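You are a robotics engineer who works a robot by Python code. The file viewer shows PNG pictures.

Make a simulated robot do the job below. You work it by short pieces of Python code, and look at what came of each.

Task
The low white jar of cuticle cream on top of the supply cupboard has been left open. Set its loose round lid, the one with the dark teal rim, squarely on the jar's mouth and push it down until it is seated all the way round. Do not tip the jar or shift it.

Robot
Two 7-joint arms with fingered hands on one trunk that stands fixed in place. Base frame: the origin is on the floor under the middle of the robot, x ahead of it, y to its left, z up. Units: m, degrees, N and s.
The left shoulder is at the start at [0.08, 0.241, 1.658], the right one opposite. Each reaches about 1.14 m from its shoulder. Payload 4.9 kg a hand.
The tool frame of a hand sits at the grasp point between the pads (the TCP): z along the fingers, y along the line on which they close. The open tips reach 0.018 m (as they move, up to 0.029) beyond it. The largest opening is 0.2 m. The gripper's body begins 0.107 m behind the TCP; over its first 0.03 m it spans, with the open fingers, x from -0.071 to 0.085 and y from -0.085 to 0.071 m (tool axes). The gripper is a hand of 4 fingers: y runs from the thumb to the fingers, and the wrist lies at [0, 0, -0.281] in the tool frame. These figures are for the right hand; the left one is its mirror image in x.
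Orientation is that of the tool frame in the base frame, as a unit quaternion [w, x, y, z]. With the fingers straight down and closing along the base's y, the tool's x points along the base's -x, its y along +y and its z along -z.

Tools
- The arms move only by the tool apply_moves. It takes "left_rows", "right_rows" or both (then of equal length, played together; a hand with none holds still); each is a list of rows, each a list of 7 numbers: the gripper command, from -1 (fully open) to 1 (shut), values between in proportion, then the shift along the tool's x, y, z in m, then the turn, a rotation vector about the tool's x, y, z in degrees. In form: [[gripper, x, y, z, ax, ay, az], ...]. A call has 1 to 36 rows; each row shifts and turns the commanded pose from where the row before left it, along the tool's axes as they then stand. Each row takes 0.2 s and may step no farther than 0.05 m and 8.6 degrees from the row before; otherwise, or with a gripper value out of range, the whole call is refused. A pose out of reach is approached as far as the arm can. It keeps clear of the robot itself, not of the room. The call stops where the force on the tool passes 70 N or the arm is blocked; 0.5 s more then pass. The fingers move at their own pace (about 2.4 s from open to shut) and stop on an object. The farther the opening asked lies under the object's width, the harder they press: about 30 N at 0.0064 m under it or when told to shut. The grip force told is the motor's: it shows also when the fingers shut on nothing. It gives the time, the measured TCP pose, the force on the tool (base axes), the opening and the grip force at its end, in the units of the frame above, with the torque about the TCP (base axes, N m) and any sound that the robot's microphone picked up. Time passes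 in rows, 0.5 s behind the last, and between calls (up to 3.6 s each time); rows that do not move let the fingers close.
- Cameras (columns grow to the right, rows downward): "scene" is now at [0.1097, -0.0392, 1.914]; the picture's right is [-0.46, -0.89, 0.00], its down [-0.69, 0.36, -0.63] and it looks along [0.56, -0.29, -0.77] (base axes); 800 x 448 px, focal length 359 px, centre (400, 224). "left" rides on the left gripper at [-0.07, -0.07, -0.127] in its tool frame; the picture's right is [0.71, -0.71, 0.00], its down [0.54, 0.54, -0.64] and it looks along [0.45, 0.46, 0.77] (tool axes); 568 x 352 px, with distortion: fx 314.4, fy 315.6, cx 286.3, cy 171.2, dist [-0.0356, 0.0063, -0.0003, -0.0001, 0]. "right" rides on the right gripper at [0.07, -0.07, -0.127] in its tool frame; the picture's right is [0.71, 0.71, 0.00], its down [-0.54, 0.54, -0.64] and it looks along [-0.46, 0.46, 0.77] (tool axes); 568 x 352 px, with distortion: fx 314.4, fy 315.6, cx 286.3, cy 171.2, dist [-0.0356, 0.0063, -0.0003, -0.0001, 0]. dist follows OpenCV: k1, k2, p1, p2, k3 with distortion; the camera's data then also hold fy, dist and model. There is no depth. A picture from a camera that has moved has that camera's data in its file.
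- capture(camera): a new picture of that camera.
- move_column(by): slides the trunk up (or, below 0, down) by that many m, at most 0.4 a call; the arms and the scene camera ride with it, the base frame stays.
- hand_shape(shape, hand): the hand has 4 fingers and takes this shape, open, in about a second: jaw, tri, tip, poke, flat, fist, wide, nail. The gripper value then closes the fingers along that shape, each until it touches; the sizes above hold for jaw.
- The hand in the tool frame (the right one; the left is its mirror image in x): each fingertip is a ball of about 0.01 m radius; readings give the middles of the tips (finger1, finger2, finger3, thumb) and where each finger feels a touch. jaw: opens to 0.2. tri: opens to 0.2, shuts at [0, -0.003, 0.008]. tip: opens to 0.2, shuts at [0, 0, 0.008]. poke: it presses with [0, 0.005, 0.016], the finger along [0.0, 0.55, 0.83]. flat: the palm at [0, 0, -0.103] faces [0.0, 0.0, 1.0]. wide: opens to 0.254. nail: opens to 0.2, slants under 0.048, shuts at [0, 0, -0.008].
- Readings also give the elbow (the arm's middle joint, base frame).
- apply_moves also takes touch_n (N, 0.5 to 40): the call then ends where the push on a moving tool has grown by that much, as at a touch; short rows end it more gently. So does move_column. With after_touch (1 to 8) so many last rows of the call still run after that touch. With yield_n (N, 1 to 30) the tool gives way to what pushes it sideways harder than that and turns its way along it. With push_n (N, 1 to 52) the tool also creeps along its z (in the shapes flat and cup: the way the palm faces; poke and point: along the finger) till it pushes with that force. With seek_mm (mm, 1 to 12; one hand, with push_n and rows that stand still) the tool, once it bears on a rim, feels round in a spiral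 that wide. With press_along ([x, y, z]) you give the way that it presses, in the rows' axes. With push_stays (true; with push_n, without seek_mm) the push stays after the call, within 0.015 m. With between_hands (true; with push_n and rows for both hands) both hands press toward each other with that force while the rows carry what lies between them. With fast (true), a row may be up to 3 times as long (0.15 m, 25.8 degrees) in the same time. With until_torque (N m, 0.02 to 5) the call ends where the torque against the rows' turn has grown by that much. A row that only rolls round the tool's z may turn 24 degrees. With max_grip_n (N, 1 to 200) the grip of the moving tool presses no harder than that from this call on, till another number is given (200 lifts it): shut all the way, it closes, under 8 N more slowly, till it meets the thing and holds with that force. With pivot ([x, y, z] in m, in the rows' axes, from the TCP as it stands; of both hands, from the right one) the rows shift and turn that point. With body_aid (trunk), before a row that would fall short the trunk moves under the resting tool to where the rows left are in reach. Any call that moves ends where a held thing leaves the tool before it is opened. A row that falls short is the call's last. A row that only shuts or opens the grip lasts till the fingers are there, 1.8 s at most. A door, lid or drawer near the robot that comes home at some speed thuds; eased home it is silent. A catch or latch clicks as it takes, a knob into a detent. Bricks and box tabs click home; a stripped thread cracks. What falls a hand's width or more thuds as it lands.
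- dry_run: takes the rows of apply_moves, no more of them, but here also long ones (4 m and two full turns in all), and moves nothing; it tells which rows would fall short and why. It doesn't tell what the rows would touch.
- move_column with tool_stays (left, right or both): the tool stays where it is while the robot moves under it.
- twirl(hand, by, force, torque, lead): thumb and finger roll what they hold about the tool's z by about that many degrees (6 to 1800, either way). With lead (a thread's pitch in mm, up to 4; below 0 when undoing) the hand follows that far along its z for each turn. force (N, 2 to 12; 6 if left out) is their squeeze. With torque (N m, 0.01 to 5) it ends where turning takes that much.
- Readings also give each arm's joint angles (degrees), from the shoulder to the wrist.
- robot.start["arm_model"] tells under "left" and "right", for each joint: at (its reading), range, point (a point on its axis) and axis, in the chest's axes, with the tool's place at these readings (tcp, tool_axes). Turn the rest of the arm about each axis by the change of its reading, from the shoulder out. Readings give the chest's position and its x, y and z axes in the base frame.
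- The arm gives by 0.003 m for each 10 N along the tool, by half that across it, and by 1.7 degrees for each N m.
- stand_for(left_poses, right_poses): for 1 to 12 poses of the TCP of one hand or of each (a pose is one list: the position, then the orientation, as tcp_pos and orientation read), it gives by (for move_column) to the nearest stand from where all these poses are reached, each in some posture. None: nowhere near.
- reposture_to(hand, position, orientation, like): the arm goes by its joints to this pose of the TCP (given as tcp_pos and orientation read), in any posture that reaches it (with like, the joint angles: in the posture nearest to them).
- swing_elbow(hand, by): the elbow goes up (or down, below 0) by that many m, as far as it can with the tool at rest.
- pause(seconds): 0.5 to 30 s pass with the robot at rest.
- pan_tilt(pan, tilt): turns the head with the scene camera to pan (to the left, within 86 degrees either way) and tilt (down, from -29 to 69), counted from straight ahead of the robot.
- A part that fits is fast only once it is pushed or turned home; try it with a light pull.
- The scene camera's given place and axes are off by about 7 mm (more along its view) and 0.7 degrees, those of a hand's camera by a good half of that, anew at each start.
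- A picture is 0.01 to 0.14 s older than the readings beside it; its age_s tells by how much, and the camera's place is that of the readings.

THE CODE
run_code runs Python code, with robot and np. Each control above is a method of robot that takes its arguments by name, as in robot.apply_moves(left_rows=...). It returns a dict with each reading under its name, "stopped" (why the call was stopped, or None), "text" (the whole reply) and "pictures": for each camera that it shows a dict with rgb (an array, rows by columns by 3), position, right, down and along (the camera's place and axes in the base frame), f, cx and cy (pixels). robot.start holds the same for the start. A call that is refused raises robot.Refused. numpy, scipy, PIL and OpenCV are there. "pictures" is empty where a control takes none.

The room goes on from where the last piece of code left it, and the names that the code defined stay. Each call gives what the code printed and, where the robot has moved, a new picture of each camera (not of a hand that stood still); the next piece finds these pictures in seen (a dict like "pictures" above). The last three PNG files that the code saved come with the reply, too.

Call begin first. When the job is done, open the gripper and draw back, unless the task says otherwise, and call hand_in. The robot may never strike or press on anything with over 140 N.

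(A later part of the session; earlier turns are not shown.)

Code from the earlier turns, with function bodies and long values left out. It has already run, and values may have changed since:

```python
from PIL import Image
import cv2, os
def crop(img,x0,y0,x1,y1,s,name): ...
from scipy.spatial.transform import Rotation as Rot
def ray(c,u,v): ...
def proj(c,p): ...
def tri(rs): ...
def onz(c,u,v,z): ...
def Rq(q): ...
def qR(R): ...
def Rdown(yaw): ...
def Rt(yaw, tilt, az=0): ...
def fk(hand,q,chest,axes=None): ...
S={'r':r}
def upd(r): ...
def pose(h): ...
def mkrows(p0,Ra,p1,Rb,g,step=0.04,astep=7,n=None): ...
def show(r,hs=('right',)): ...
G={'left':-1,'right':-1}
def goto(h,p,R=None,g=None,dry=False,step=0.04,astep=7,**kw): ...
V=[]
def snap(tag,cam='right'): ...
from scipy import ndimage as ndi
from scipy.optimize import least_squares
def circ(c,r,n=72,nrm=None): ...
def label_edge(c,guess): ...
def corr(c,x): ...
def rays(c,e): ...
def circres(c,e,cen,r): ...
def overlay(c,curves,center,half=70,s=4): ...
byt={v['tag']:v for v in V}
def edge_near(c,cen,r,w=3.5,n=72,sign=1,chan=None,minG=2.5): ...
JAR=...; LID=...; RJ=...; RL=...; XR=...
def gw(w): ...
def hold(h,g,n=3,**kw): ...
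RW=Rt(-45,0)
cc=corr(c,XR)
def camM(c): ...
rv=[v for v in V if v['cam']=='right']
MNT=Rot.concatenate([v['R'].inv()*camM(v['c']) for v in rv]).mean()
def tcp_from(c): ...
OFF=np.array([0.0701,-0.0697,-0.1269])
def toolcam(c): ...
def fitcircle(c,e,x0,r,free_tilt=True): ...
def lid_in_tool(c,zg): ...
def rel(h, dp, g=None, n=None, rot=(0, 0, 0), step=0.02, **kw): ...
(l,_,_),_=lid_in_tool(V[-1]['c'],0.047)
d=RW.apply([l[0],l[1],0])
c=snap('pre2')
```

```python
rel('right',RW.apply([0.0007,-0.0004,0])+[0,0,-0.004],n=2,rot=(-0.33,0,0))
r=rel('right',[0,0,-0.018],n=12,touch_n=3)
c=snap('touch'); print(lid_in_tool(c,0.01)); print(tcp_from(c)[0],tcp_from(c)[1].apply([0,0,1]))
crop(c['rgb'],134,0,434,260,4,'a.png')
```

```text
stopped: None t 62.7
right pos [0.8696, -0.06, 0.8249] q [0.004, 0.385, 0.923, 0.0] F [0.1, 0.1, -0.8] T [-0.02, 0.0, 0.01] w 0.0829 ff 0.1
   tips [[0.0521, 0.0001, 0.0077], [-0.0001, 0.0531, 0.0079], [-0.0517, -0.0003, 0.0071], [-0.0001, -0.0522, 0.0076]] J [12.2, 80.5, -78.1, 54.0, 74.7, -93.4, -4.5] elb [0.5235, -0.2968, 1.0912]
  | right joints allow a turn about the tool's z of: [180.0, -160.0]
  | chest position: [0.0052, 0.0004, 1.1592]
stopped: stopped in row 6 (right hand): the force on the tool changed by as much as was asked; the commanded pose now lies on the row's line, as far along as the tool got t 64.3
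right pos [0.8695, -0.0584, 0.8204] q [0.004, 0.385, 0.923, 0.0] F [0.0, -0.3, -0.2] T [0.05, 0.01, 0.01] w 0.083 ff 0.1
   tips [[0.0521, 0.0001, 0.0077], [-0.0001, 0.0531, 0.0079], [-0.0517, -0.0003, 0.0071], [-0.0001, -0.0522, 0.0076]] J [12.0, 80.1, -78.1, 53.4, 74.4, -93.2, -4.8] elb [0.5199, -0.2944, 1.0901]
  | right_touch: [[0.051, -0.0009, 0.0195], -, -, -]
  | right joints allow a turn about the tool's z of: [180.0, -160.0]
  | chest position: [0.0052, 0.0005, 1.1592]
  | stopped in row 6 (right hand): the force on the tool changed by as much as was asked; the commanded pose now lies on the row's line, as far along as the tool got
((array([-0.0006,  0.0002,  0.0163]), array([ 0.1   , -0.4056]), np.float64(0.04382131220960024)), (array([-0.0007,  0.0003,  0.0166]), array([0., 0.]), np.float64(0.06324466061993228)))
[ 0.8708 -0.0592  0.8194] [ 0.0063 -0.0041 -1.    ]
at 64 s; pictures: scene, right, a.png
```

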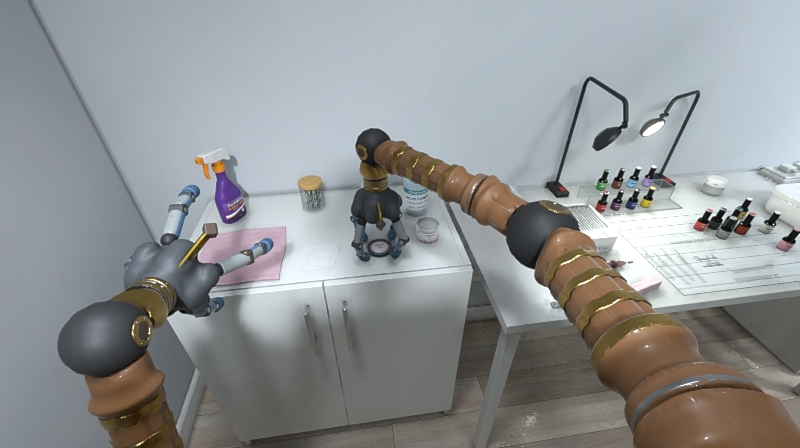

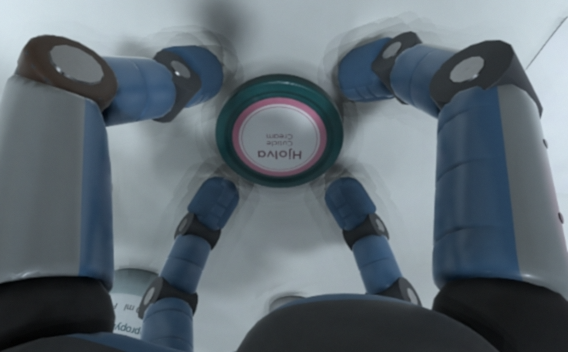

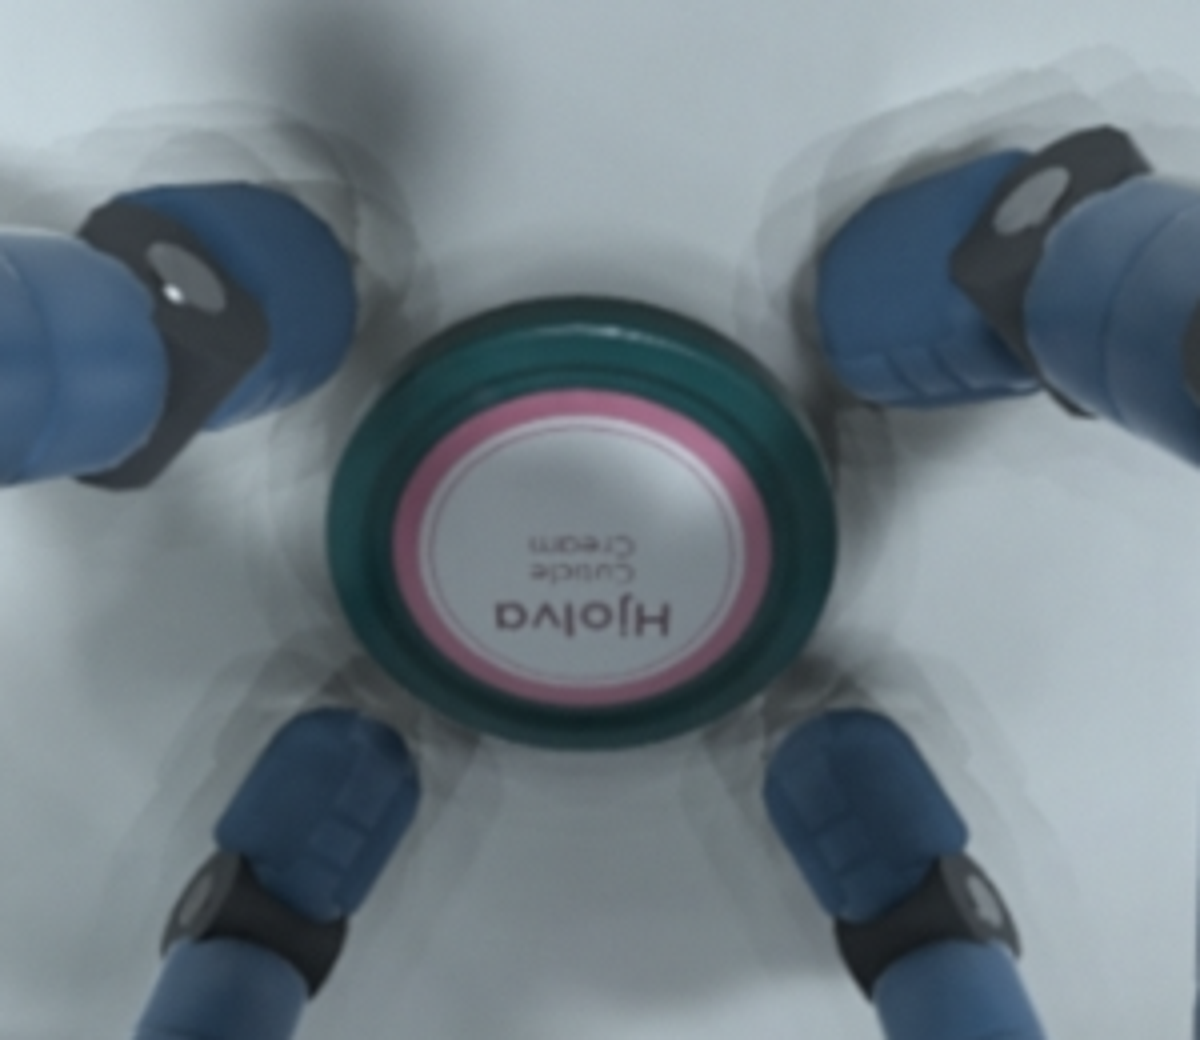

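```python
for t in ['lid_y0','lid_y90']:
    pass
a=V[0]['c']['rgb']; b=V[1]['c']['rgb']; c2=V[2]['c']['rgb']
im=np.vstack([a[110:250,320:480],b[110:250,90:250],c2[110:250,320:480]])
im=np.clip((im.astype(float)-120)*2.5,0,255).astype(np.uint8)
Image.fromarray(np.hstack([im[:140],im[140:280]])).resize((320*4,140*4),Image.BICUBIC).save('a.png')
# fingertips overlay
tc=toolcam(V[-1]['c']); tips=np.array(S['r']['right_fingertips'])
def sph(c,p,r):
    d=p-c['position']; d/=np.linalg.norm(d); R=Rot.align_vectors([d],[[0,0,1]])[0]; return circ(p,r,48,R)
cur=[(sph(tc,t,0.0115),(255,0,0)) for t in tips]
tc2=dict(tc); tc2['position']=tc['position']+[0,0,-0.005]
cur+=[(sph(tc2,t,0.0115),(0,255,0)) for t in tips]
Image.fromarray(overlay(tc,cur,np.array([0,0,0.015]),125,4)).save('b.png')
```

```text
at 64 s; pictures: a.png, b.png
```

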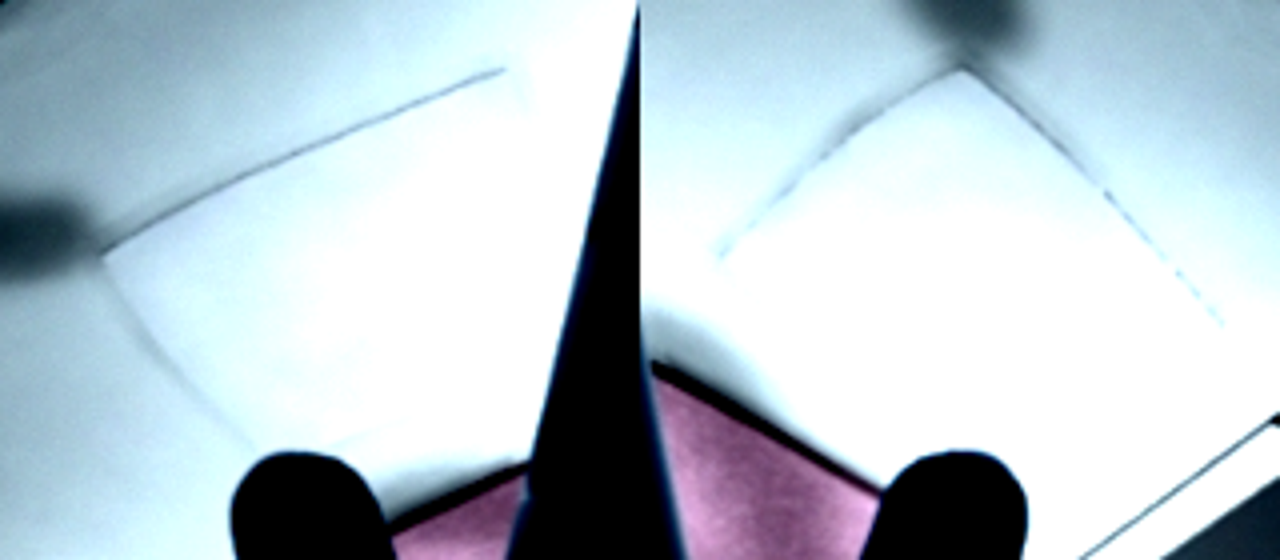

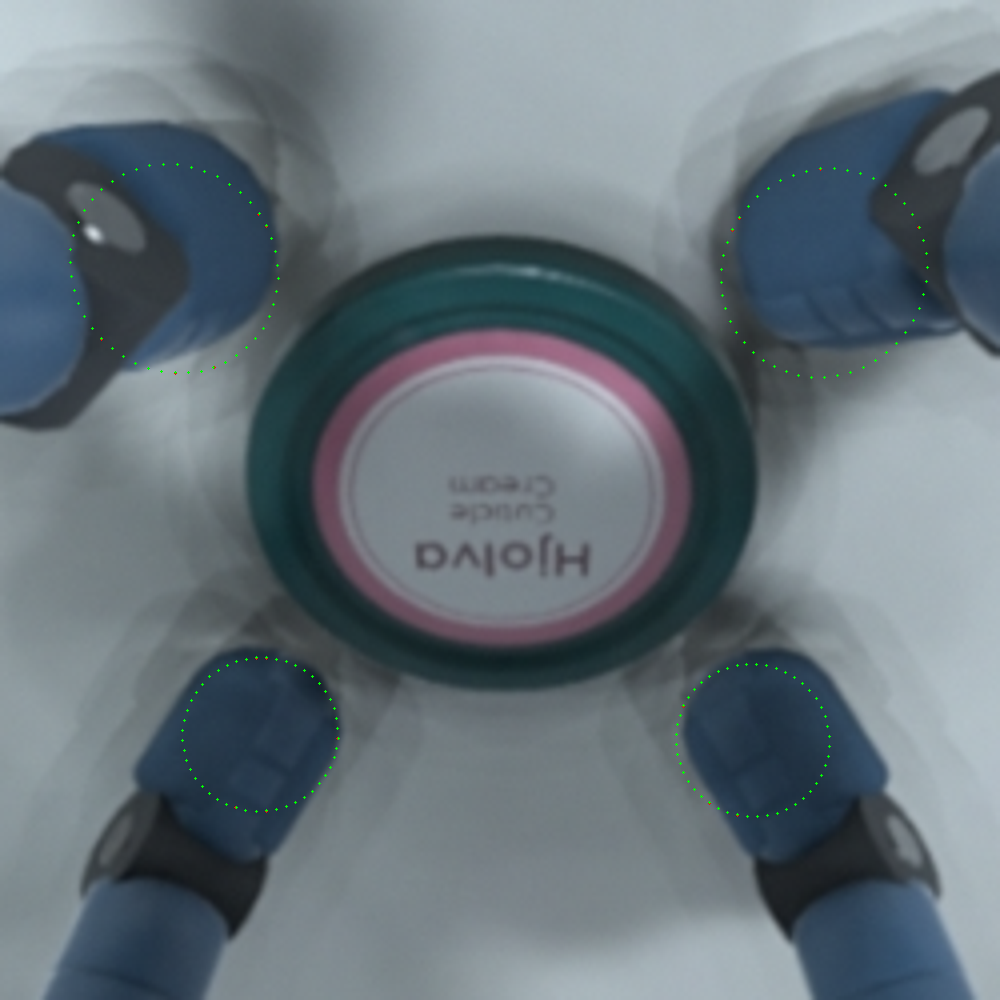

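```python
c0=corr(V[0]['c'],XR); c1=corr(V[1]['c'],XR)
print(tri([ray(c0,345.4,174.1),ray(c1,170.1,126.1)]))
print(tri([ray(c0,445.9,126.9),ray(c1,235.2,190.4)]))
# lid silhouette fit: cylinder radius, bottom z, top z
def sil(c,cen):
    ch=c['rgb'][...,0].astype(float); u0=proj(c,cen)[0]
    m=ndi.binary_fill_holes(ch<70); lab,n=ndi.label(m); m=lab==lab[int(u0[1]),int(u0[0])]
    cy,cx=ndi.center_of_mass(m); r0=np.sqrt(m.sum()/np.pi); pts=[]
    for t in np.linspace(0,2*np.pi,72,endpoint=False):
        rr=np.arange(r0*0.6,r0*1.45,0.1); xs=cx+rr*np.cos(t); ys=cy+rr*np.sin(t)
        mm=ndi.map_coordinates(m.astype(float),[ys,xs],order=1); i0=np.argmax(mm<0.5)
        pr=ndi.map_coordinates(ch,[ys,xs],order=3); g=ndi.gaussian_filter1d(pr,6,order=1)
        lo=max(i0-15,0); i=lo+np.argmax(g[lo:i0+15]); pts.append((xs[i],ys[i]))
    return np.array(pts)
for t in ['m_4','m_6','m_5','pre2']:
    v=[w for w in V if w['tag']==t][0]; tc=toolcam(v['c'])
    g=v['R'].inv().apply(LID-v['p']); e=label_edge(tc,g); cen=fitcircle(tc,e,g,RL,False)[0]
    e=sil(tc,cen)
    def f(x):
        return np.min([circres(tc,e,cen+[0,0,z],x[0]) for z in np.linspace(x[1],x[2],12)],0)/0.0001
    s=least_squares(f,[0.035,0.002,0.009],x_scale=0.001,loss='soft_l1'); print(t,s.x,s.fun.std())
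```

```text
(array([0.9038, 0.0502, 0.797 ]), [np.float64(0.0002391055609086814), np.float64(0.00023910556090882745)])
(array([0.8058, 0.0751, 0.7905]), [np.float64(0.00015423044831411922), np.float64(0.00015423044831420975)])
m_4 [ 0.0349 -0.0002  0.0073] 0.926187368554703
m_6 [ 0.0351 -0.0001  0.0076] 6.719334904601614
m_5 [ 0.0351 -0.      0.007 ] 2.3659678361585783
pre2 [ 0.0478 -0.127   0.0128] 212.1870630435901
at 64 s; pictures: none, as the robot has not moved
```

```python
DZ=0.005
r=hold('right',gw(0.084),4,push_n=3)
r=hold('right',1.0,8,push_n=3,max_grip_n=7)
c=snap('grip'); print(lid_in_tool(c,0.016)); print(tcp_from(c)[0],tcp_from(c)[1].apply([0,0,1]))
crop(c['rgb'],134,0,434,260,4,'a.png')
```

```text
stopped: None t 65.2
right pos [0.8698, -0.0583, 0.82] q [0.003, 0.384, 0.923, 0.0] F [-0.3, -0.3, 2.2] T [0.09, 0.03, 0.03] w 0.0838 ff 0.1
   tips [[0.0521, 0.0001, 0.0077], [-0.0001, 0.0531, 0.0079], [-0.0517, -0.0003, 0.0071], [-0.0001, -0.0522, 0.0076]] J [11.9, 80.1, -78.0, 53.2, 74.4, -93.1, -5.0] elb [0.5213, -0.2936, 1.0879]
  | left_mean force: [-0.26, 0.17, -0.16]
  | right_mean force: [-0.39, 0.11, 2.1]
  | right_touch: [[0.0504, -0.0006, 0.0195], [0.0035, 0.0511, 0.0198], -, -]
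  | right joints allow a turn about the tool's z of: [180.0, -160.0]
  | chest position: [0.005, 0.0004, 1.1592]
stopped: None t 67.1
right pos [0.87, -0.0582, 0.8201] q [0.005, 0.385, 0.923, -0.001] F [0.6, 0.5, 2.9] T [0.04, 0.0, -0.02] w 0.0673 ff 6.9
   tips [[0.044, -0.0002, 0.0081], [-0.001, 0.0438, 0.0078], [-0.0419, -0.0002, 0.0084], [-0.0002, -0.0422, 0.0083]] J [11.8, 80.1, -78.0, 53.3, 74.3, -93.1, -4.9] elb [0.5213, -0.2936, 1.0879]
  | left_mean force: [-0.19, -0.1, -0.21]
  | right_mean force: [-0.21, 0.14, 3.31]
  | right_touch: [[0.0369, -0.0011, 0.0105], [0.0007, 0.0368, 0.01], [-0.0355, 0.0017, 0.0101], [0.0004, -0.0351, 0.0098]]
  | right joints allow a turn about the tool's z of: [180.0, -160.0]
  | chest position: [0.005, 0.0005, 1.1592]
((array([0.0012, 0.0016, 0.0162]), array([ 0.1898, -0.3286]), np.float64(0.05168647104474838)), (array([0.001 , 0.0017, 0.0165]), array([0., 0.]), np.float64(0.06614304862731722)))
[ 0.8713 -0.059   0.8191] [ 0.0072 -0.0053 -1.    ]
at 67 s; pictures: scene, right, a.png
```

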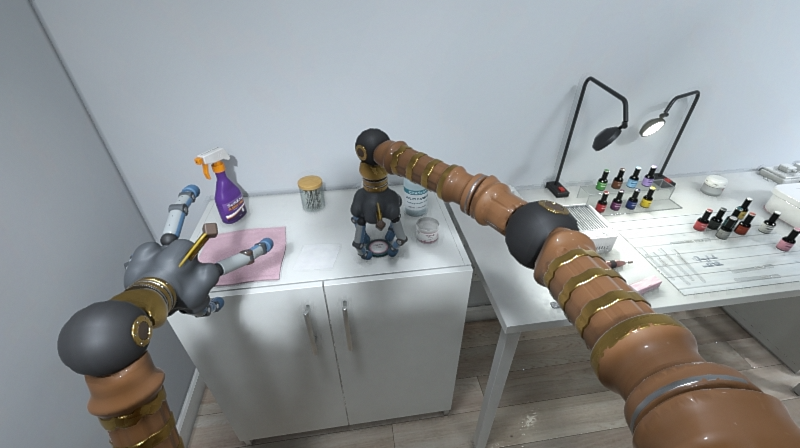

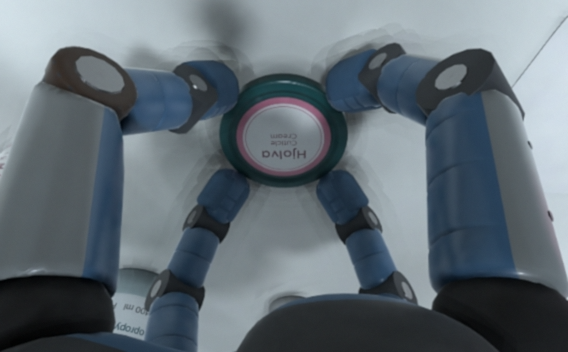

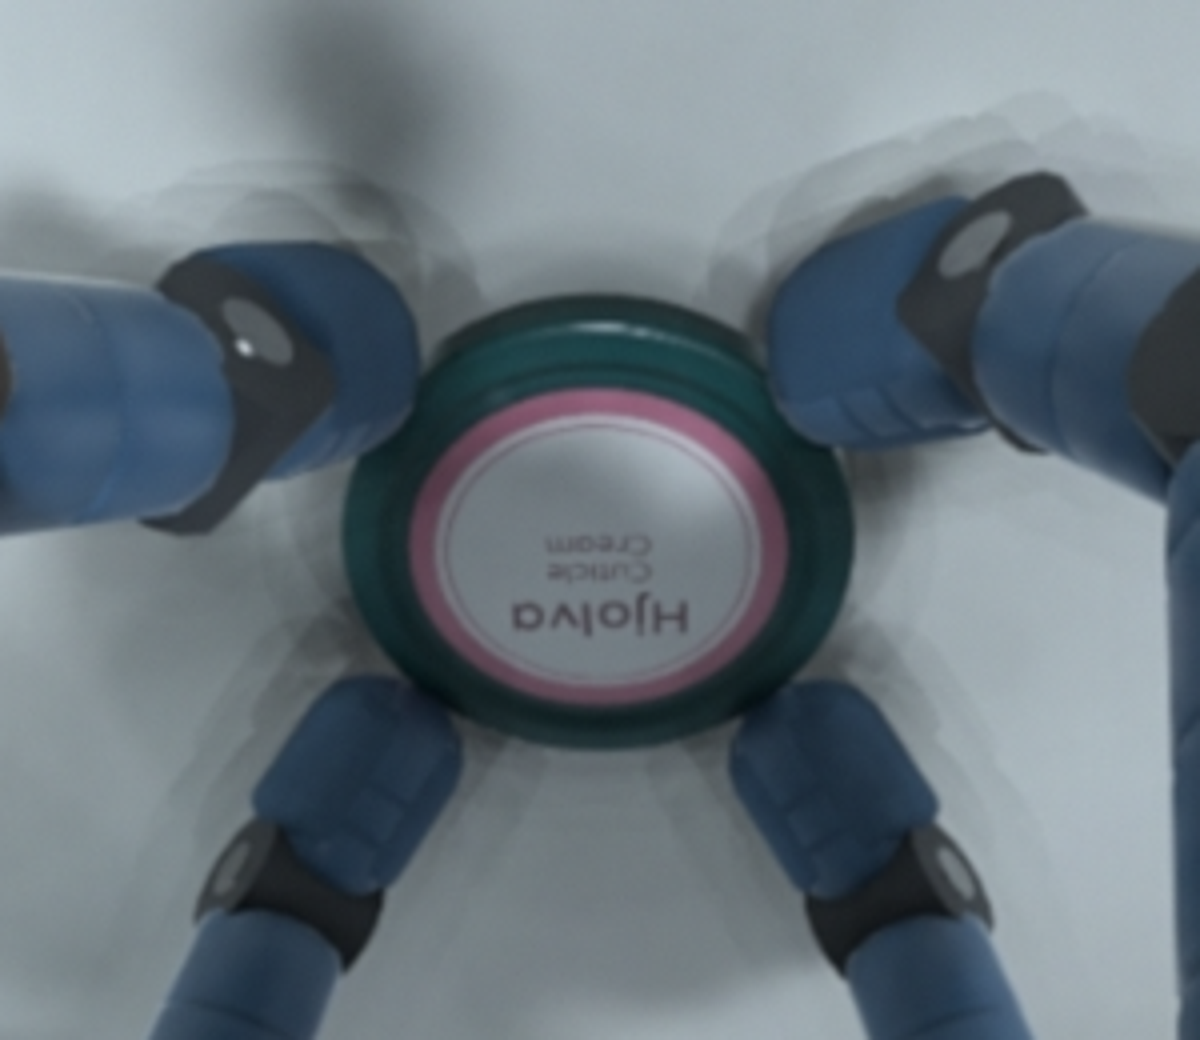

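```python
r=rel('right',[0,0,0.012],n=5)
c=snap('lift1'); print(lid_in_tool(c,0.016)); print(tcp_from(c)[0],tcp_from(c)[1].apply([0,0,1]))
crop(c['rgb'],134,0,434,260,4,'a.png')
```

```text
stopped: None t 68.4
right pos [0.8709, -0.0595, 0.8315] q [0.005, 0.385, 0.923, -0.001] F [-0.2, 0.5, -0.9] T [0.0, 0.01, -0.01] w 0.0672 ff 7.5
   tips [[0.044, -0.0002, 0.0081], [0.0003, 0.0426, 0.0084], [-0.0419, -0.0002, 0.0084], [-0.0002, -0.0422, 0.0083]] J [11.9, 80.7, -77.4, 53.6, 74.4, -94.0, -4.8] elb [0.519, -0.2903, 1.0958]
  | right_touch: [[0.0372, -0.0007, 0.0112], [0.001, 0.0367, 0.0111], [-0.035, 0.0013, 0.0112], [-0.0004, -0.0351, 0.0106]]
  | right joints allow a turn about the tool's z of: [180.0, -160.0]
  | chest position: [0.0052, 0.0004, 1.1592]
((array([0.0012, 0.0017, 0.0168]), array([ 0.0364, -0.4606]), np.float64(0.040754189513229545)), (array([0.001 , 0.0018, 0.0171]), array([0., 0.]), np.float64(0.06370952795071377)))
[ 0.8709 -0.0579  0.8308] [ 0.0092 -0.0033 -1.    ]
at 68 s; pictures: scene, right, a.png
```

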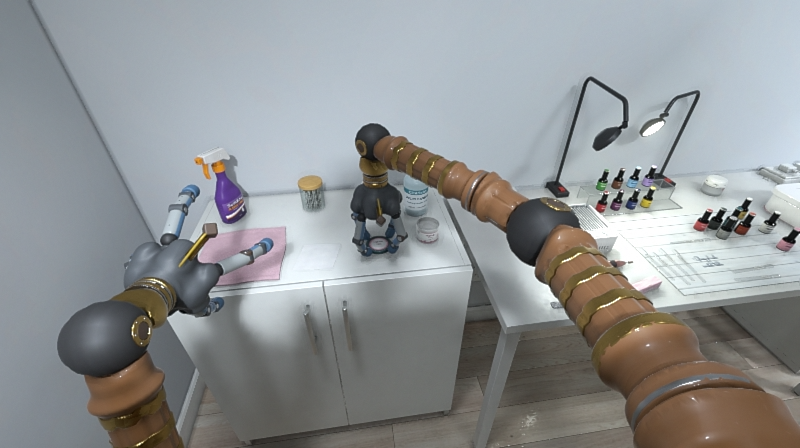

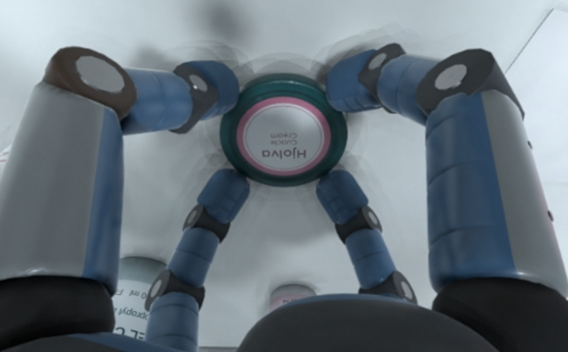

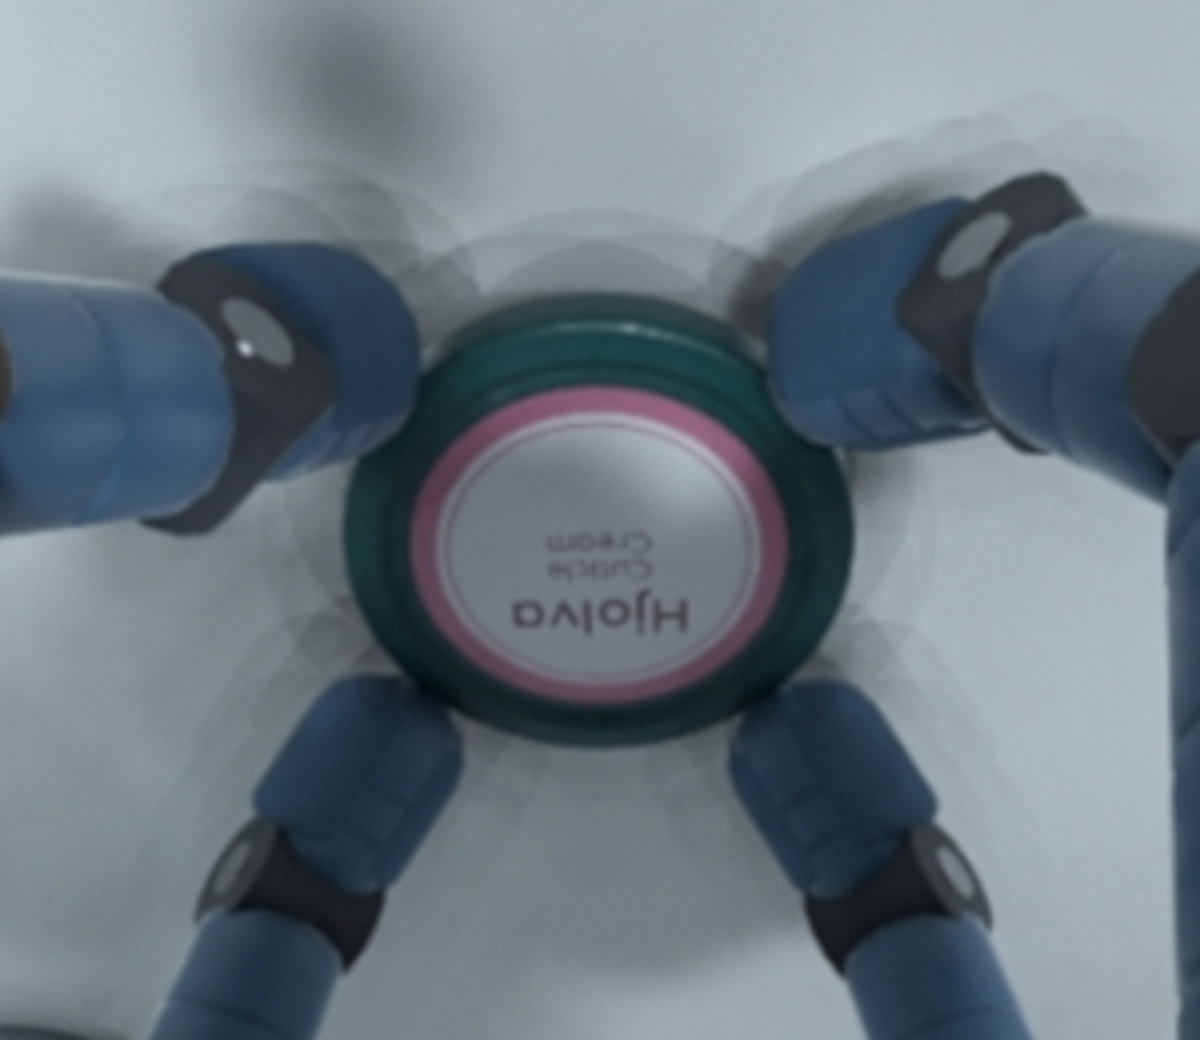

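```python
r=upd(robot.pause(seconds=4)); show(r)
c=snap('lift2'); print(lid_in_tool(c,0.016))
```

```text
stopped: None t 72.4
right pos [0.8709, -0.0594, 0.8312] q [0.005, 0.385, 0.923, -0.001] F [-0.3, -0.8, -0.2] T [0.0, 0.01, -0.01] w 0.0664 ff 7.2
   tips [[0.044, -0.0002, 0.0081], [0.0003, 0.0426, 0.0084], [-0.0419, -0.0002, 0.0084], [-0.0002, -0.0422, 0.0083]] J [11.9, 80.7, -77.5, 53.5, 74.4, -94.0, -4.8] elb [0.519, -0.2903, 1.0958]
  | left_mean force: [0.07, -0.04, -0.09]
  | right_mean force: [0.01, 0.06, -0.16]
  | right_touch: [[0.0374, 0.0001, 0.0118], [0.0014, 0.0375, 0.0109], [-0.0358, 0.0018, 0.0118], [0.0001, -0.0349, 0.0106]]
  | chest position: [0.0053, 0.0005, 1.1592]
((array([0.0012, 0.0017, 0.0169]), array([ 0.2591, -0.6905]), np.float64(0.042226007991525934)), (array([0.0009, 0.002 , 0.0176]), array([0., 0.]), np.float64(0.09009285479423021)))
at 72 s; pictures: scene
```

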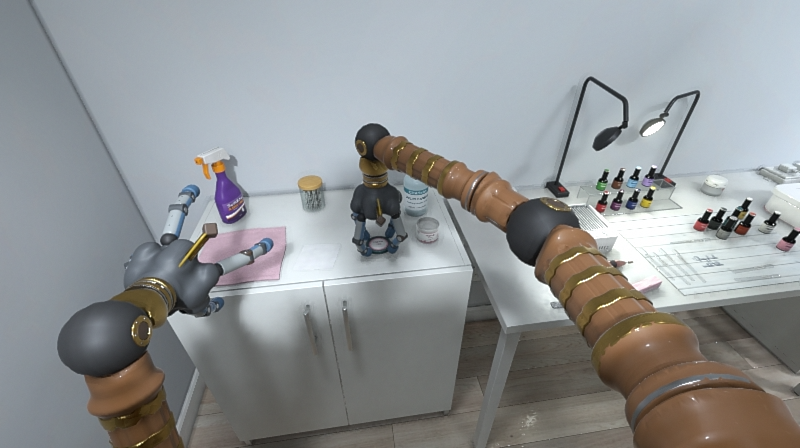

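```python
def lab_c(c):
    tc=toolcam(c); e=label_edge(tc,np.array([0,0,0.016])); el=cv2.fitEllipse(e.astype(np.float32)); return np.round(np.r_[el[0],el[1]],2)
for t in ['grip','lift1','lift2']: print(t,lab_c([w for w in V if w['tag']==t][0]['c']))
r=rel('right',[0,0,-0.006],n=3)
for i in range(3):
    c=snap('creep'); print(S['r']['time_s'],lab_c(c),lid_in_tool(c,0.016)[0])
    r=upd(robot.pause(seconds=3)); print([l for l in r['text'].split('\n') if 'touch' in l],r['right_gripper_width'])
c=snap('creep'); print(S['r']['time_s'],lab_c(c),lid_in_tool(c,0.016)[0])
```

```text
grip [283.08 136.21  79.08  94.56]
lift1 [283.18 135.71  78.98  94.31]
lift2 [283.29 135.57  78.64  94.24]
stopped: None t 73.5
right pos [0.869, -0.0587, 0.8248] q [0.005, 0.385, 0.923, -0.001] F [-0.8, -0.5, 0.1] T [0.0, 0.01, 0.0] w 0.0664 ff 7.1
   tips [[0.044, -0.0002, 0.0081], [0.0003, 0.0426, 0.0084], [-0.0419, -0.0002, 0.0084], [-0.0002, -0.0422, 0.0083]] J [12.0, 80.2, -77.5, 53.7, 74.1, -93.7, -4.7] elb [0.5196, -0.2923, 1.0899]
  | right_touch: [[0.0369, 0.0011, 0.0099], [0.0015, 0.0361, 0.0117], [-0.0352, 0.0004, 0.0111], [-0.0006, -0.0351, 0.0109]]
  | right joints allow a turn about the tool's z of: [180.0, -160.0]
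  | chest position: [0.0053, 0.0005, 1.1592]
73.5 [283.   135.37  78.87  94.19] (array([0.0011, 0.0016, 0.0171]), array([ 0.208 , -0.4026]), np.float64(0.04333480823235683))
['right_touch: [[0.0373, -0.0008, 0.0113], [0.0013, 0.0361, 0.011], [-0.0351, 0.0015, 0.012], [-0.0012, -0.0352, 0.0107]]'] 0.0666
76.5 [282.75 135.5   78.57  94.2 ] (array([0.001 , 0.0015, 0.017 ]), array([ 0.7164, -0.2988]), np.float64(0.04396431044509247))
['right_touch: [[0.0371, -0.001, 0.01], [0.0014, 0.0358, 0.011], [-0.0347, 0.001, 0.0124], [0.0004, -0.0343, 0.0107]]'] 0.0666
79.5 [282.76 135.44  78.66  94.16] (array([0.001 , 0.0015, 0.0171]), array([ 0.6167, -0.2405]), np.float64(0.04248493884700542))
['right_touch: [[0.0369, -0.0005, 0.0105], [0.0015, 0.0367, 0.0113], [-0.0351, 0.0012, 0.0118], [-0.0008, -0.0354, 0.011]]'] 0.0666
82.5 [282.78 135.44  78.65  94.17] (array([0.001 , 0.0015, 0.0171]), array([ 0.6181, -0.2573]), np.float64(0.03781814051271931))
at 83 s; pictures: scene, right
```

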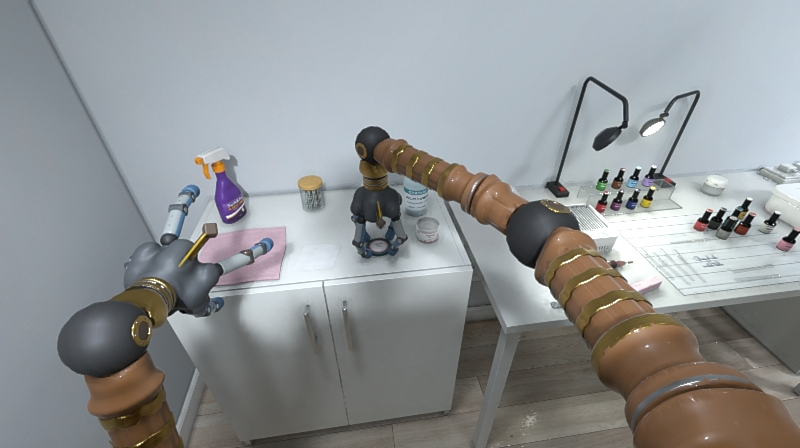

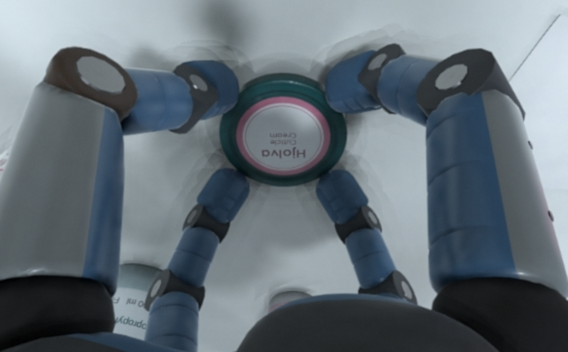

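```python
r=rel('right',[0,0,0.075],step=0.008)
c=snap('up'); print(lid_in_tool(c,0.016)[0])
p,R=tcp_from(c); l=lid_in_tool(c,0.016)[0][0]
lw=p+R.apply(l); d=JAR-lw; d[2]=0; print(lw,d)
r=rel('right',d,step=0.01)
upd(robot.pause(seconds=0.5))
c=snap('over'); print(lid_in_tool(c,0.016)[0]); print(tcp_from(c)[0],tcp_from(c)[1].apply([0,0,1]))
cc=corr(c,XR)
Image.fromarray(overlay(cc,[(circ(JAR,RJ,72),(255,0,0))],JAR,100,5)).save('a.png')
```

```text
stopped: None t 84.9
right pos [0.8711, -0.0588, 0.8982] q [0.005, 0.385, 0.923, 0.0] F [0.2, 0.1, 1.0] T [0.0, 0.0, -0.03] w 0.067 ff 6.8
   tips [[0.0434, 0.0004, 0.007], [-0.0007, 0.0431, 0.0063], [-0.0424, -0.0008, 0.0083], [-0.0002, -0.0422, 0.0083]] J [11.7, 85.3, -75.5, 53.8, 76.8, -98.4, -4.4] elb [0.5262, -0.2959, 1.1294]
  | right_touch: [[0.0375, -0.0011, 0.0103], [0.0016, 0.0358, 0.0089], [-0.035, 0.0005, 0.0118], [0.0005, -0.0365, 0.0111]]
  | right joints allow a turn about the tool's z of: [180.0, -160.0]
  | chest position: [0.0051, 0.0005, 1.1574]
(array([0.001 , 0.0012, 0.0169]), array([0.8789, 0.364 ]), np.float64(0.04411288620559024))
[ 0.8718 -0.0563  0.8816] [ 0.0292 -0.1419  0.    ]
stopped: stopped in row 10 (right hand): the held thing left the tool; the commanded pose is now the measured one t 87.1
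right pos [0.8859, -0.1331, 0.8999] q [0.005, 0.385, 0.923, -0.001] F [1.1, 0.4, 0.2] T [-0.02, 0.0, -0.01] w 0.0497 ff 0.0
   tips [[0.0371, -0.0005, 0.0083], [-0.0001, 0.0362, 0.0077], [-0.0338, -0.0006, 0.0079], [0.0005, -0.0335, 0.0068]] J [16.7, 84.5, -74.6, 53.1, 75.7, -98.4, -10.3] elb [0.5213, -0.3315, 1.13]
  | right joints allow a turn about the tool's z of: [190.0, -160.0]
  | chest position: [0.0046, 0.0009, 1.1635]
  | stopped in row 10 (right hand): the held thing left the tool; the commanded pose is now the measured one
Traceback (most recent call last):
  File "code27", line 8, in <module>
    c=snap('over'); print(lid_in_tool(c,0.016)[0]); print(tcp_from(c)[0],tcp_from(c)[1].apply([0,0,1]))
                          ~~~~~~~~~~~^^^^^^^^^
  File "code19", line 16, in lid_in_tool
    return fitcircle(tc,e,[0,0,zg],RL),fitcircle(tc,e,[0,0,zg],RL,False)
           ~~~~~~~~~^^^^^^^^^^^^^^^^^^
  File "code19", line 7, in fitcircle
    d=rays(c,e); o=c['position']
  File "code14", line 37, in rays
    xy=cv2.undistortPoints(np.array(e,float).reshape(-1,1,2),K,np.array(c['dist']))[:,0]
                           ~~~~~~~~~~~~~~~~~~~~~~~~~^^^^^^^^
ValueError: cannot reshape array of size 1 into shape (1,2)
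at 88 s; pictures: scene, right
```

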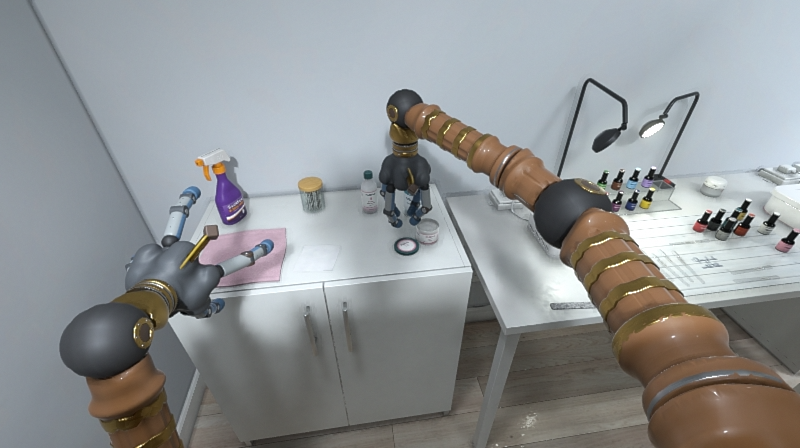

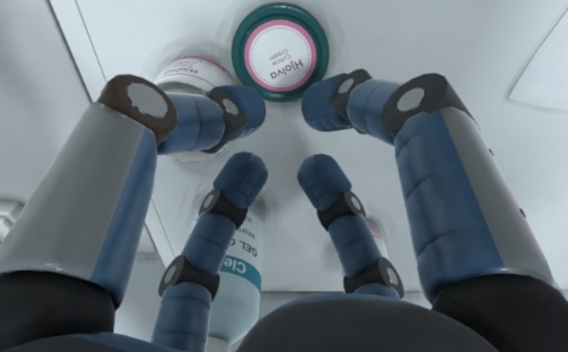

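```python
hold('right',gw(0.16),3)
goto('right',[0.865,-0.15,0.915],RW,step=0.02)
hold('right',-1,3)
c=snap('after'); cc=corr(c,XR)
g=onz(corr(V[-2]['c'],XR),280,56,LID[2]); print(g)
e=label_edge(cc,g); print(fitcircle(cc,e,g,RL),fitcircle(cc,e,g,RL,False))
e=edge_near(cc,JAR,RJ,w=4); print(fitcircle(cc,e,JAR,RJ,False),JAR)
Image.fromarray(overlay(cc,[(circ(JAR,RJ,72),(255,0,0))],(JAR+g)/2,110,5)).save('a.png')
```

```text
stopped: None t 91.1
right pos [0.886, -0.1327, 0.9002] q [0.005, 0.385, 0.923, -0.001] F [-0.4, 0.1, 0.3] T [0.05, -0.02, 0.03] w 0.1583 ff 0.0
   tips [[0.0899, -0.0006, 0.0078], [0.0001, 0.0895, 0.0079], [-0.0889, -0.0001, 0.0079], [0.0002, -0.0909, 0.0081]] J [16.7, 84.6, -74.6, 53.2, 75.7, -98.5, -10.2] elb [0.5213, -0.3315, 1.13]
  | left_mean force: [-0.19, -0.17, -0.05]
  | right_mean force: [-0.1, -0.03, 0.11]
  | right joints allow a turn about the tool's z of: [190.0, -160.0]
  | chest position: [0.0049, 0.0006, 1.1635]
stopped: None t 92.0
right pos [0.8638, -0.1504, 0.9148] q [0.001, 0.381, 0.924, 0.002] F [0.0, -0.5, 0.5] T [0.0, 0.0, 0.0] w 0.1584 ff 0.0
   tips [[0.0899, -0.0006, 0.0078], [-0.0001, 0.0906, 0.0086], [-0.0889, -0.0001, 0.0079], [0.0002, -0.0909, 0.0081]] J [21.2, 84.1, -73.5, 60.6, 76.4, -100.8, -8.0] elb [0.5072, -0.3636, 1.1277]
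  | right joints allow a turn about the tool's z of: [190.0, -160.0]
  | chest position: [0.0048, 0.0005, 1.1635]
stopped: None t 94.0
right pos [0.8646, -0.1483, 0.9155] q [0.0, 0.381, 0.924, 0.002] F [-0.2, 0.5, -0.6] T [-0.01, 0.0, -0.04] w 0.1998 ff 0.0
   tips [[0.1099, 0.0, 0.0073], [-0.0001, 0.1096, 0.0077], [-0.1102, -0.0006, 0.0077], [-0.0001, -0.1098, 0.0085]] J [21.0, 84.1, -73.5, 60.5, 76.4, -100.9, -7.9] elb [0.5097, -0.3626, 1.1271]
  | left_mean force: [0.1, -0.08, -0.07]
  | right_mean force: [0.07, -0.11, 0.04]
  | right joints allow a turn about the tool's z of: [190.0, -160.0]
  | chest position: [0.0048, 0.0005, 1.1635]
[ 0.8714 -0.1332  0.8036]
(array([ 0.8706, -0.1334,  0.8026]), array([0.1671, 0.1863]), np.float64(0.058910134707638034)) (array([ 0.8706, -0.1334,  0.8024]), array([0., 0.]), np.float64(0.06175257255898266))
(array([ 0.9011, -0.198 ,  0.8438]), array([0., 0.]), np.float64(0.307539523650909)) [ 0.901  -0.1981  0.8451]
at 94 s; pictures: scene, right, a.png
```

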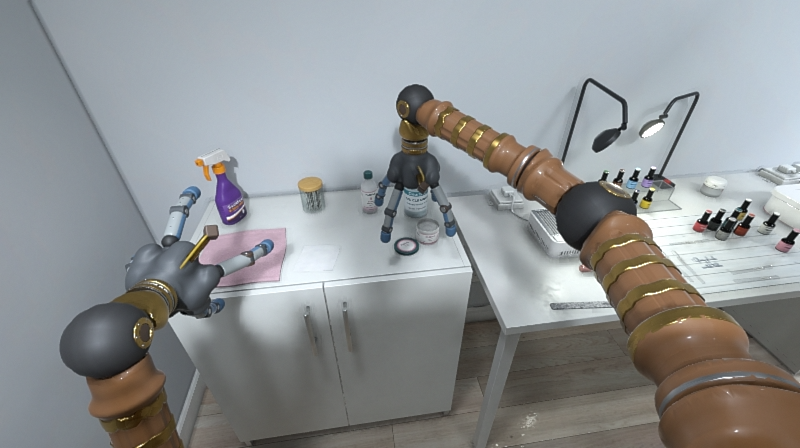

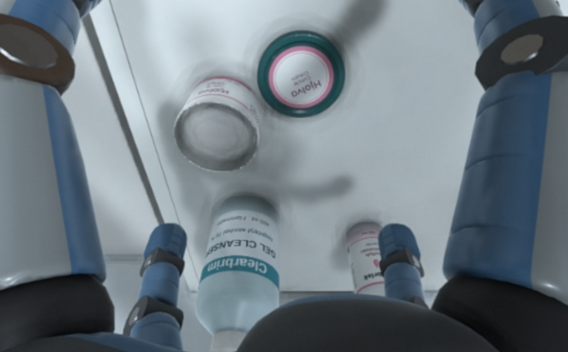

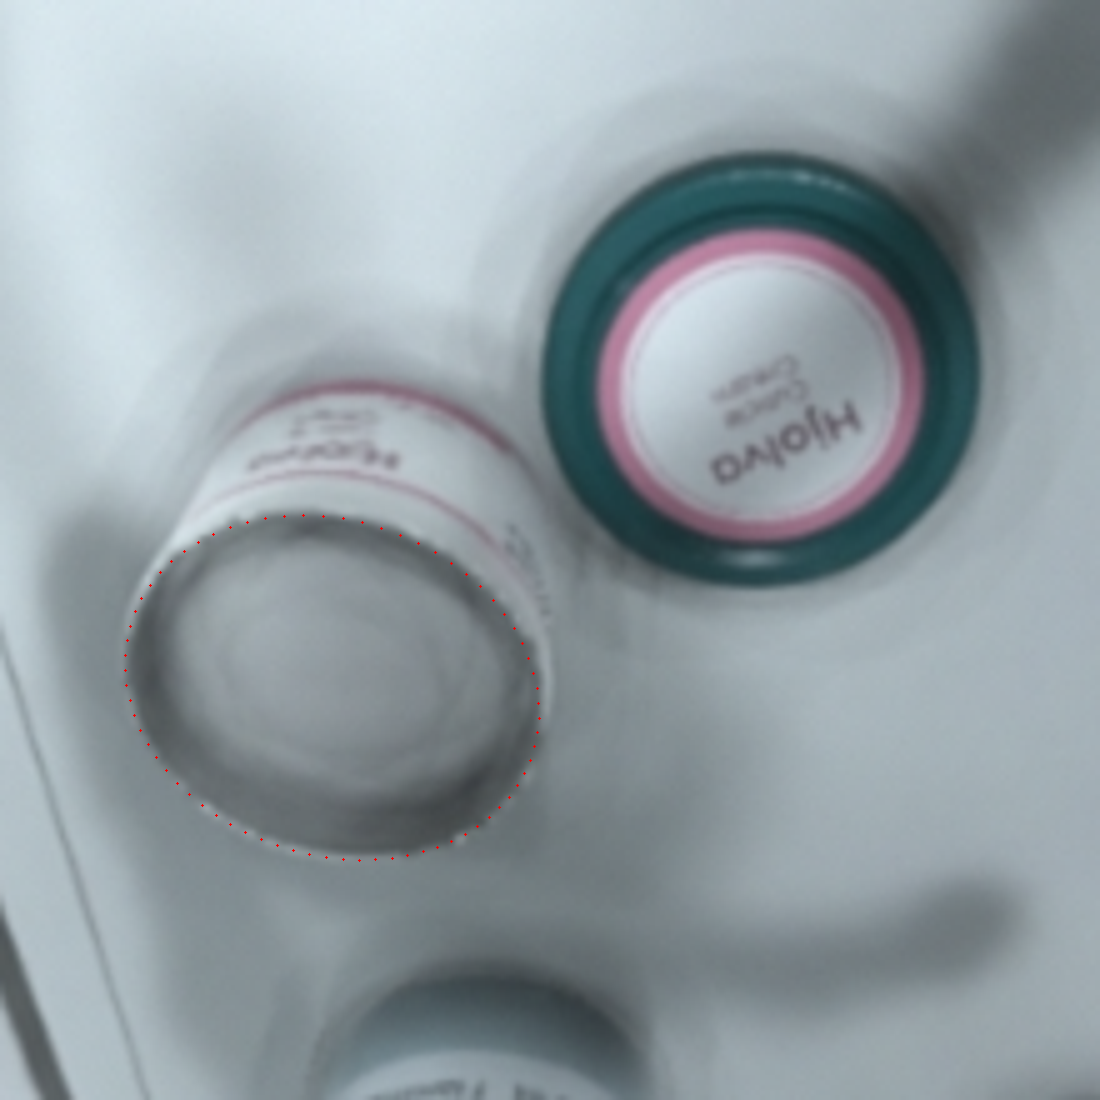

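```python
LID2=np.array([0.8706,-0.1334,0.8030])
goto('right',[0.83,-0.06,0.93],RW,step=0.03)
ims=[];sc=[]
for shp in ['jaw','tri','tip','nail']:
    r=upd(robot.hand_shape(shape=shp,hand='right')); G['right']=-1
    r=hold('right',gw(0.07),6,max_grip_n=10)
    ims.append(robot.capture(camera='right')['pictures']['right']['rgb'])
    sc.append(robot.capture(camera='scene')['pictures']['scene']['rgb'][130:260,310:450])
r=hold('right',gw(0.045),4)
ims.append(robot.capture(camera='right')['pictures']['right']['rgb']); sc.append(robot.capture(camera='scene')['pictures']['scene']['rgb'][130:260,310:450])
r=hold('right',gw(0.058),4)
ims.append(robot.capture(camera='right')['pictures']['right']['rgb']); sc.append(robot.capture(camera='scene')['pictures']['scene']['rgb'][130:260,310:450])
Image.fromarray(np.vstack([np.hstack(ims[i:i+2]) for i in (0,2,4)])).save('a.png')
Image.fromarray(np.vstack([np.hstack(sc[i:i+3]) for i in (0,3)])).resize((420*3,260*3),Image.BICUBIC).save('b.png')
```

```text
stopped: None t 95.3
right pos [0.8293, -0.0614, 0.9286] q [0.001, 0.386, 0.923, 0.001] F [-0.1, 0.4, 0.4] T [-0.03, -0.03, -0.01] w 0.1998 ff 0.0
   tips [[0.1099, 0.0, 0.0073], [-0.0001, 0.1096, 0.0077], [-0.1102, -0.0006, 0.0077], [-0.0001, -0.1098, 0.0085]] J [16.5, 83.7, -72.6, 66.2, 76.5, -102.9, 2.4] elb [0.5215, -0.3289, 1.126]
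  | right joints allow a turn about the tool's z of: [170.0, -170.0]
  | chest position: [0.0038, 0.0004, 1.1651]
stopped: None t 99.9
right pos [0.8295, -0.0616, 0.9284] q [0.001, 0.386, 0.922, 0.0] F [-0.1, 0.5, -0.1] T [0.01, 0.01, -0.01] w 0.0691 ff 0.0
   tips [[0.0436, 0.0004, 0.0079], [0.0, 0.044, 0.0079], [-0.0439, 0.0006, 0.0076], [0.0, -0.0447, 0.0082]] J [16.5, 83.7, -72.5, 66.1, 76.6, -102.8, 2.3] elb [0.5215, -0.3289, 1.126]
  | left_mean force: [-0.01, 0.0, -0.01]
  | right_mean force: [-0.08, 0.01, -0.01]
  | right joints allow a turn about the tool's z of: [170.0, -170.0]
  | chest position: [0.0039, 0.0002, 1.1651]
stopped: None t 104.6
right pos [0.8295, -0.0616, 0.9284] q [0.001, 0.386, 0.922, 0.0] F [-1.1, -0.4, -0.9] T [-0.04, 0.0, -0.01] w 0.0697 ff 0.0
   tips [[0.0448, 0.0003, 0.0081], [-0.0002, 0.0436, 0.0078], [-0.0447, -0.0008, 0.008], [0.0002, -0.0452, 0.008]] J [16.5, 83.7, -72.5, 66.1, 76.6, -102.8, 2.3] elb [0.5215, -0.3289, 1.126]
  | left_mean force: [-0.11, -0.14, 0.07]
  | right_mean force: [0.03, 0.07, -0.06]
  | right joints allow a turn about the tool's z of: [170.0, -170.0]
  | chest position: [0.0039, 0.0002, 1.1651]
stopped: None t 109.7
right pos [0.8295, -0.0616, 0.9284] q [0.001, 0.386, 0.922, 0.0] F [0.4, 0.1, 0.4] T [-0.02, -0.04, -0.03] w 0.0682 ff 0.1
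   tips [[0.1426, 0.0003, -0.0097], [0.0001, 0.0439, 0.0075], [-0.1465, 0.0, -0.0132], [-0.0005, -0.0448, 0.0078]] J [16.5, 83.7, -72.5, 66.1, 76.6, -102.8, 2.3] elb [0.5215, -0.3289, 1.126]
  | left_mean force: [0.07, 0.01, 0.06]
  | right_mean force: [0.12, -0.16, 0.0]
  | right joints allow a turn about the tool's z of: [170.0, -170.0]
  | chest position: [0.0039, 0.0002, 1.1651]
stopped: None t 114.4
right pos [0.8295, -0.0616, 0.9284] q [0.001, 0.386, 0.922, 0.0] F [-0.7, 0.0, 0.2] T [0.03, 0.03, 0.03] w 0.0699 ff 0.0
   tips [[0.1468, -0.0003, -0.0133], [-0.0006, 0.045, 0.0074], [-0.1441, -0.0006, -0.0108], [-0.0008, -0.0445, 0.0072]] J [16.5, 83.7, -72.5, 66.1, 76.6, -102.8, 2.3] elb [0.5215, -0.3289, 1.126]
  | left_mean force: [-0.1, -0.1, -0.08]
  | right_mean force: [-0.02, 0.0, 0.14]
  | right joints allow a turn about the tool's z of: [170.0, -170.0]
  | chest position: [0.0039, 0.0002, 1.1651]
stopped: None t 116.5
right pos [0.8295, -0.0616, 0.9284] q [0.001, 0.386, 0.922, 0.0] F [1.0, -0.6, 0.4] T [-0.03, -0.01, -0.02] w 0.0468 ff 0.0
   tips [[0.1423, -0.0001, -0.0099], [0.0004, 0.0321, -0.0081], [-0.1429, -0.0001, -0.011], [0.0006, -0.0331, -0.0076]] J [16.5, 83.7, -72.5, 66.1, 76.6, -102.8, 2.3] elb [0.5215, -0.3289, 1.126]
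  | left_mean force: [0.09, 0.1, -0.13]
  | right_mean force: [0.03, 0.06, -0.09]
  | right joints allow a turn about the tool's z of: [170.0, -170.0]
  | chest position: [0.0039, 0.0002, 1.1651]
stopped: None t 118.1
right pos [0.8295, -0.0616, 0.9284] q [0.001, 0.386, 0.922, 0.0] F [0.5, -0.8, 1.0] T [0.0, -0.02, 0.0] w 0.057 ff 0.1
   tips [[0.1453, 0.0001, -0.0143], [-0.0001, 0.0388, -0.0012], [-0.1429, -0.0001, -0.011], [-0.0005, -0.039, -0.0011]] J [16.5, 83.7, -72.6, 66.1, 76.6, -102.8, 2.3] elb [0.5215, -0.3289, 1.126]
  | left_mean force: [0.17, 0.01, -0.09]
  | right_mean force: [-0.12, -0.2, 0.12]
  | right joints allow a turn about the tool's z of: [170.0, -170.0]
  | chest position: [0.0039, 0.0002, 1.1651]
at 118 s; pictures: scene, right, a.png, b.png
```

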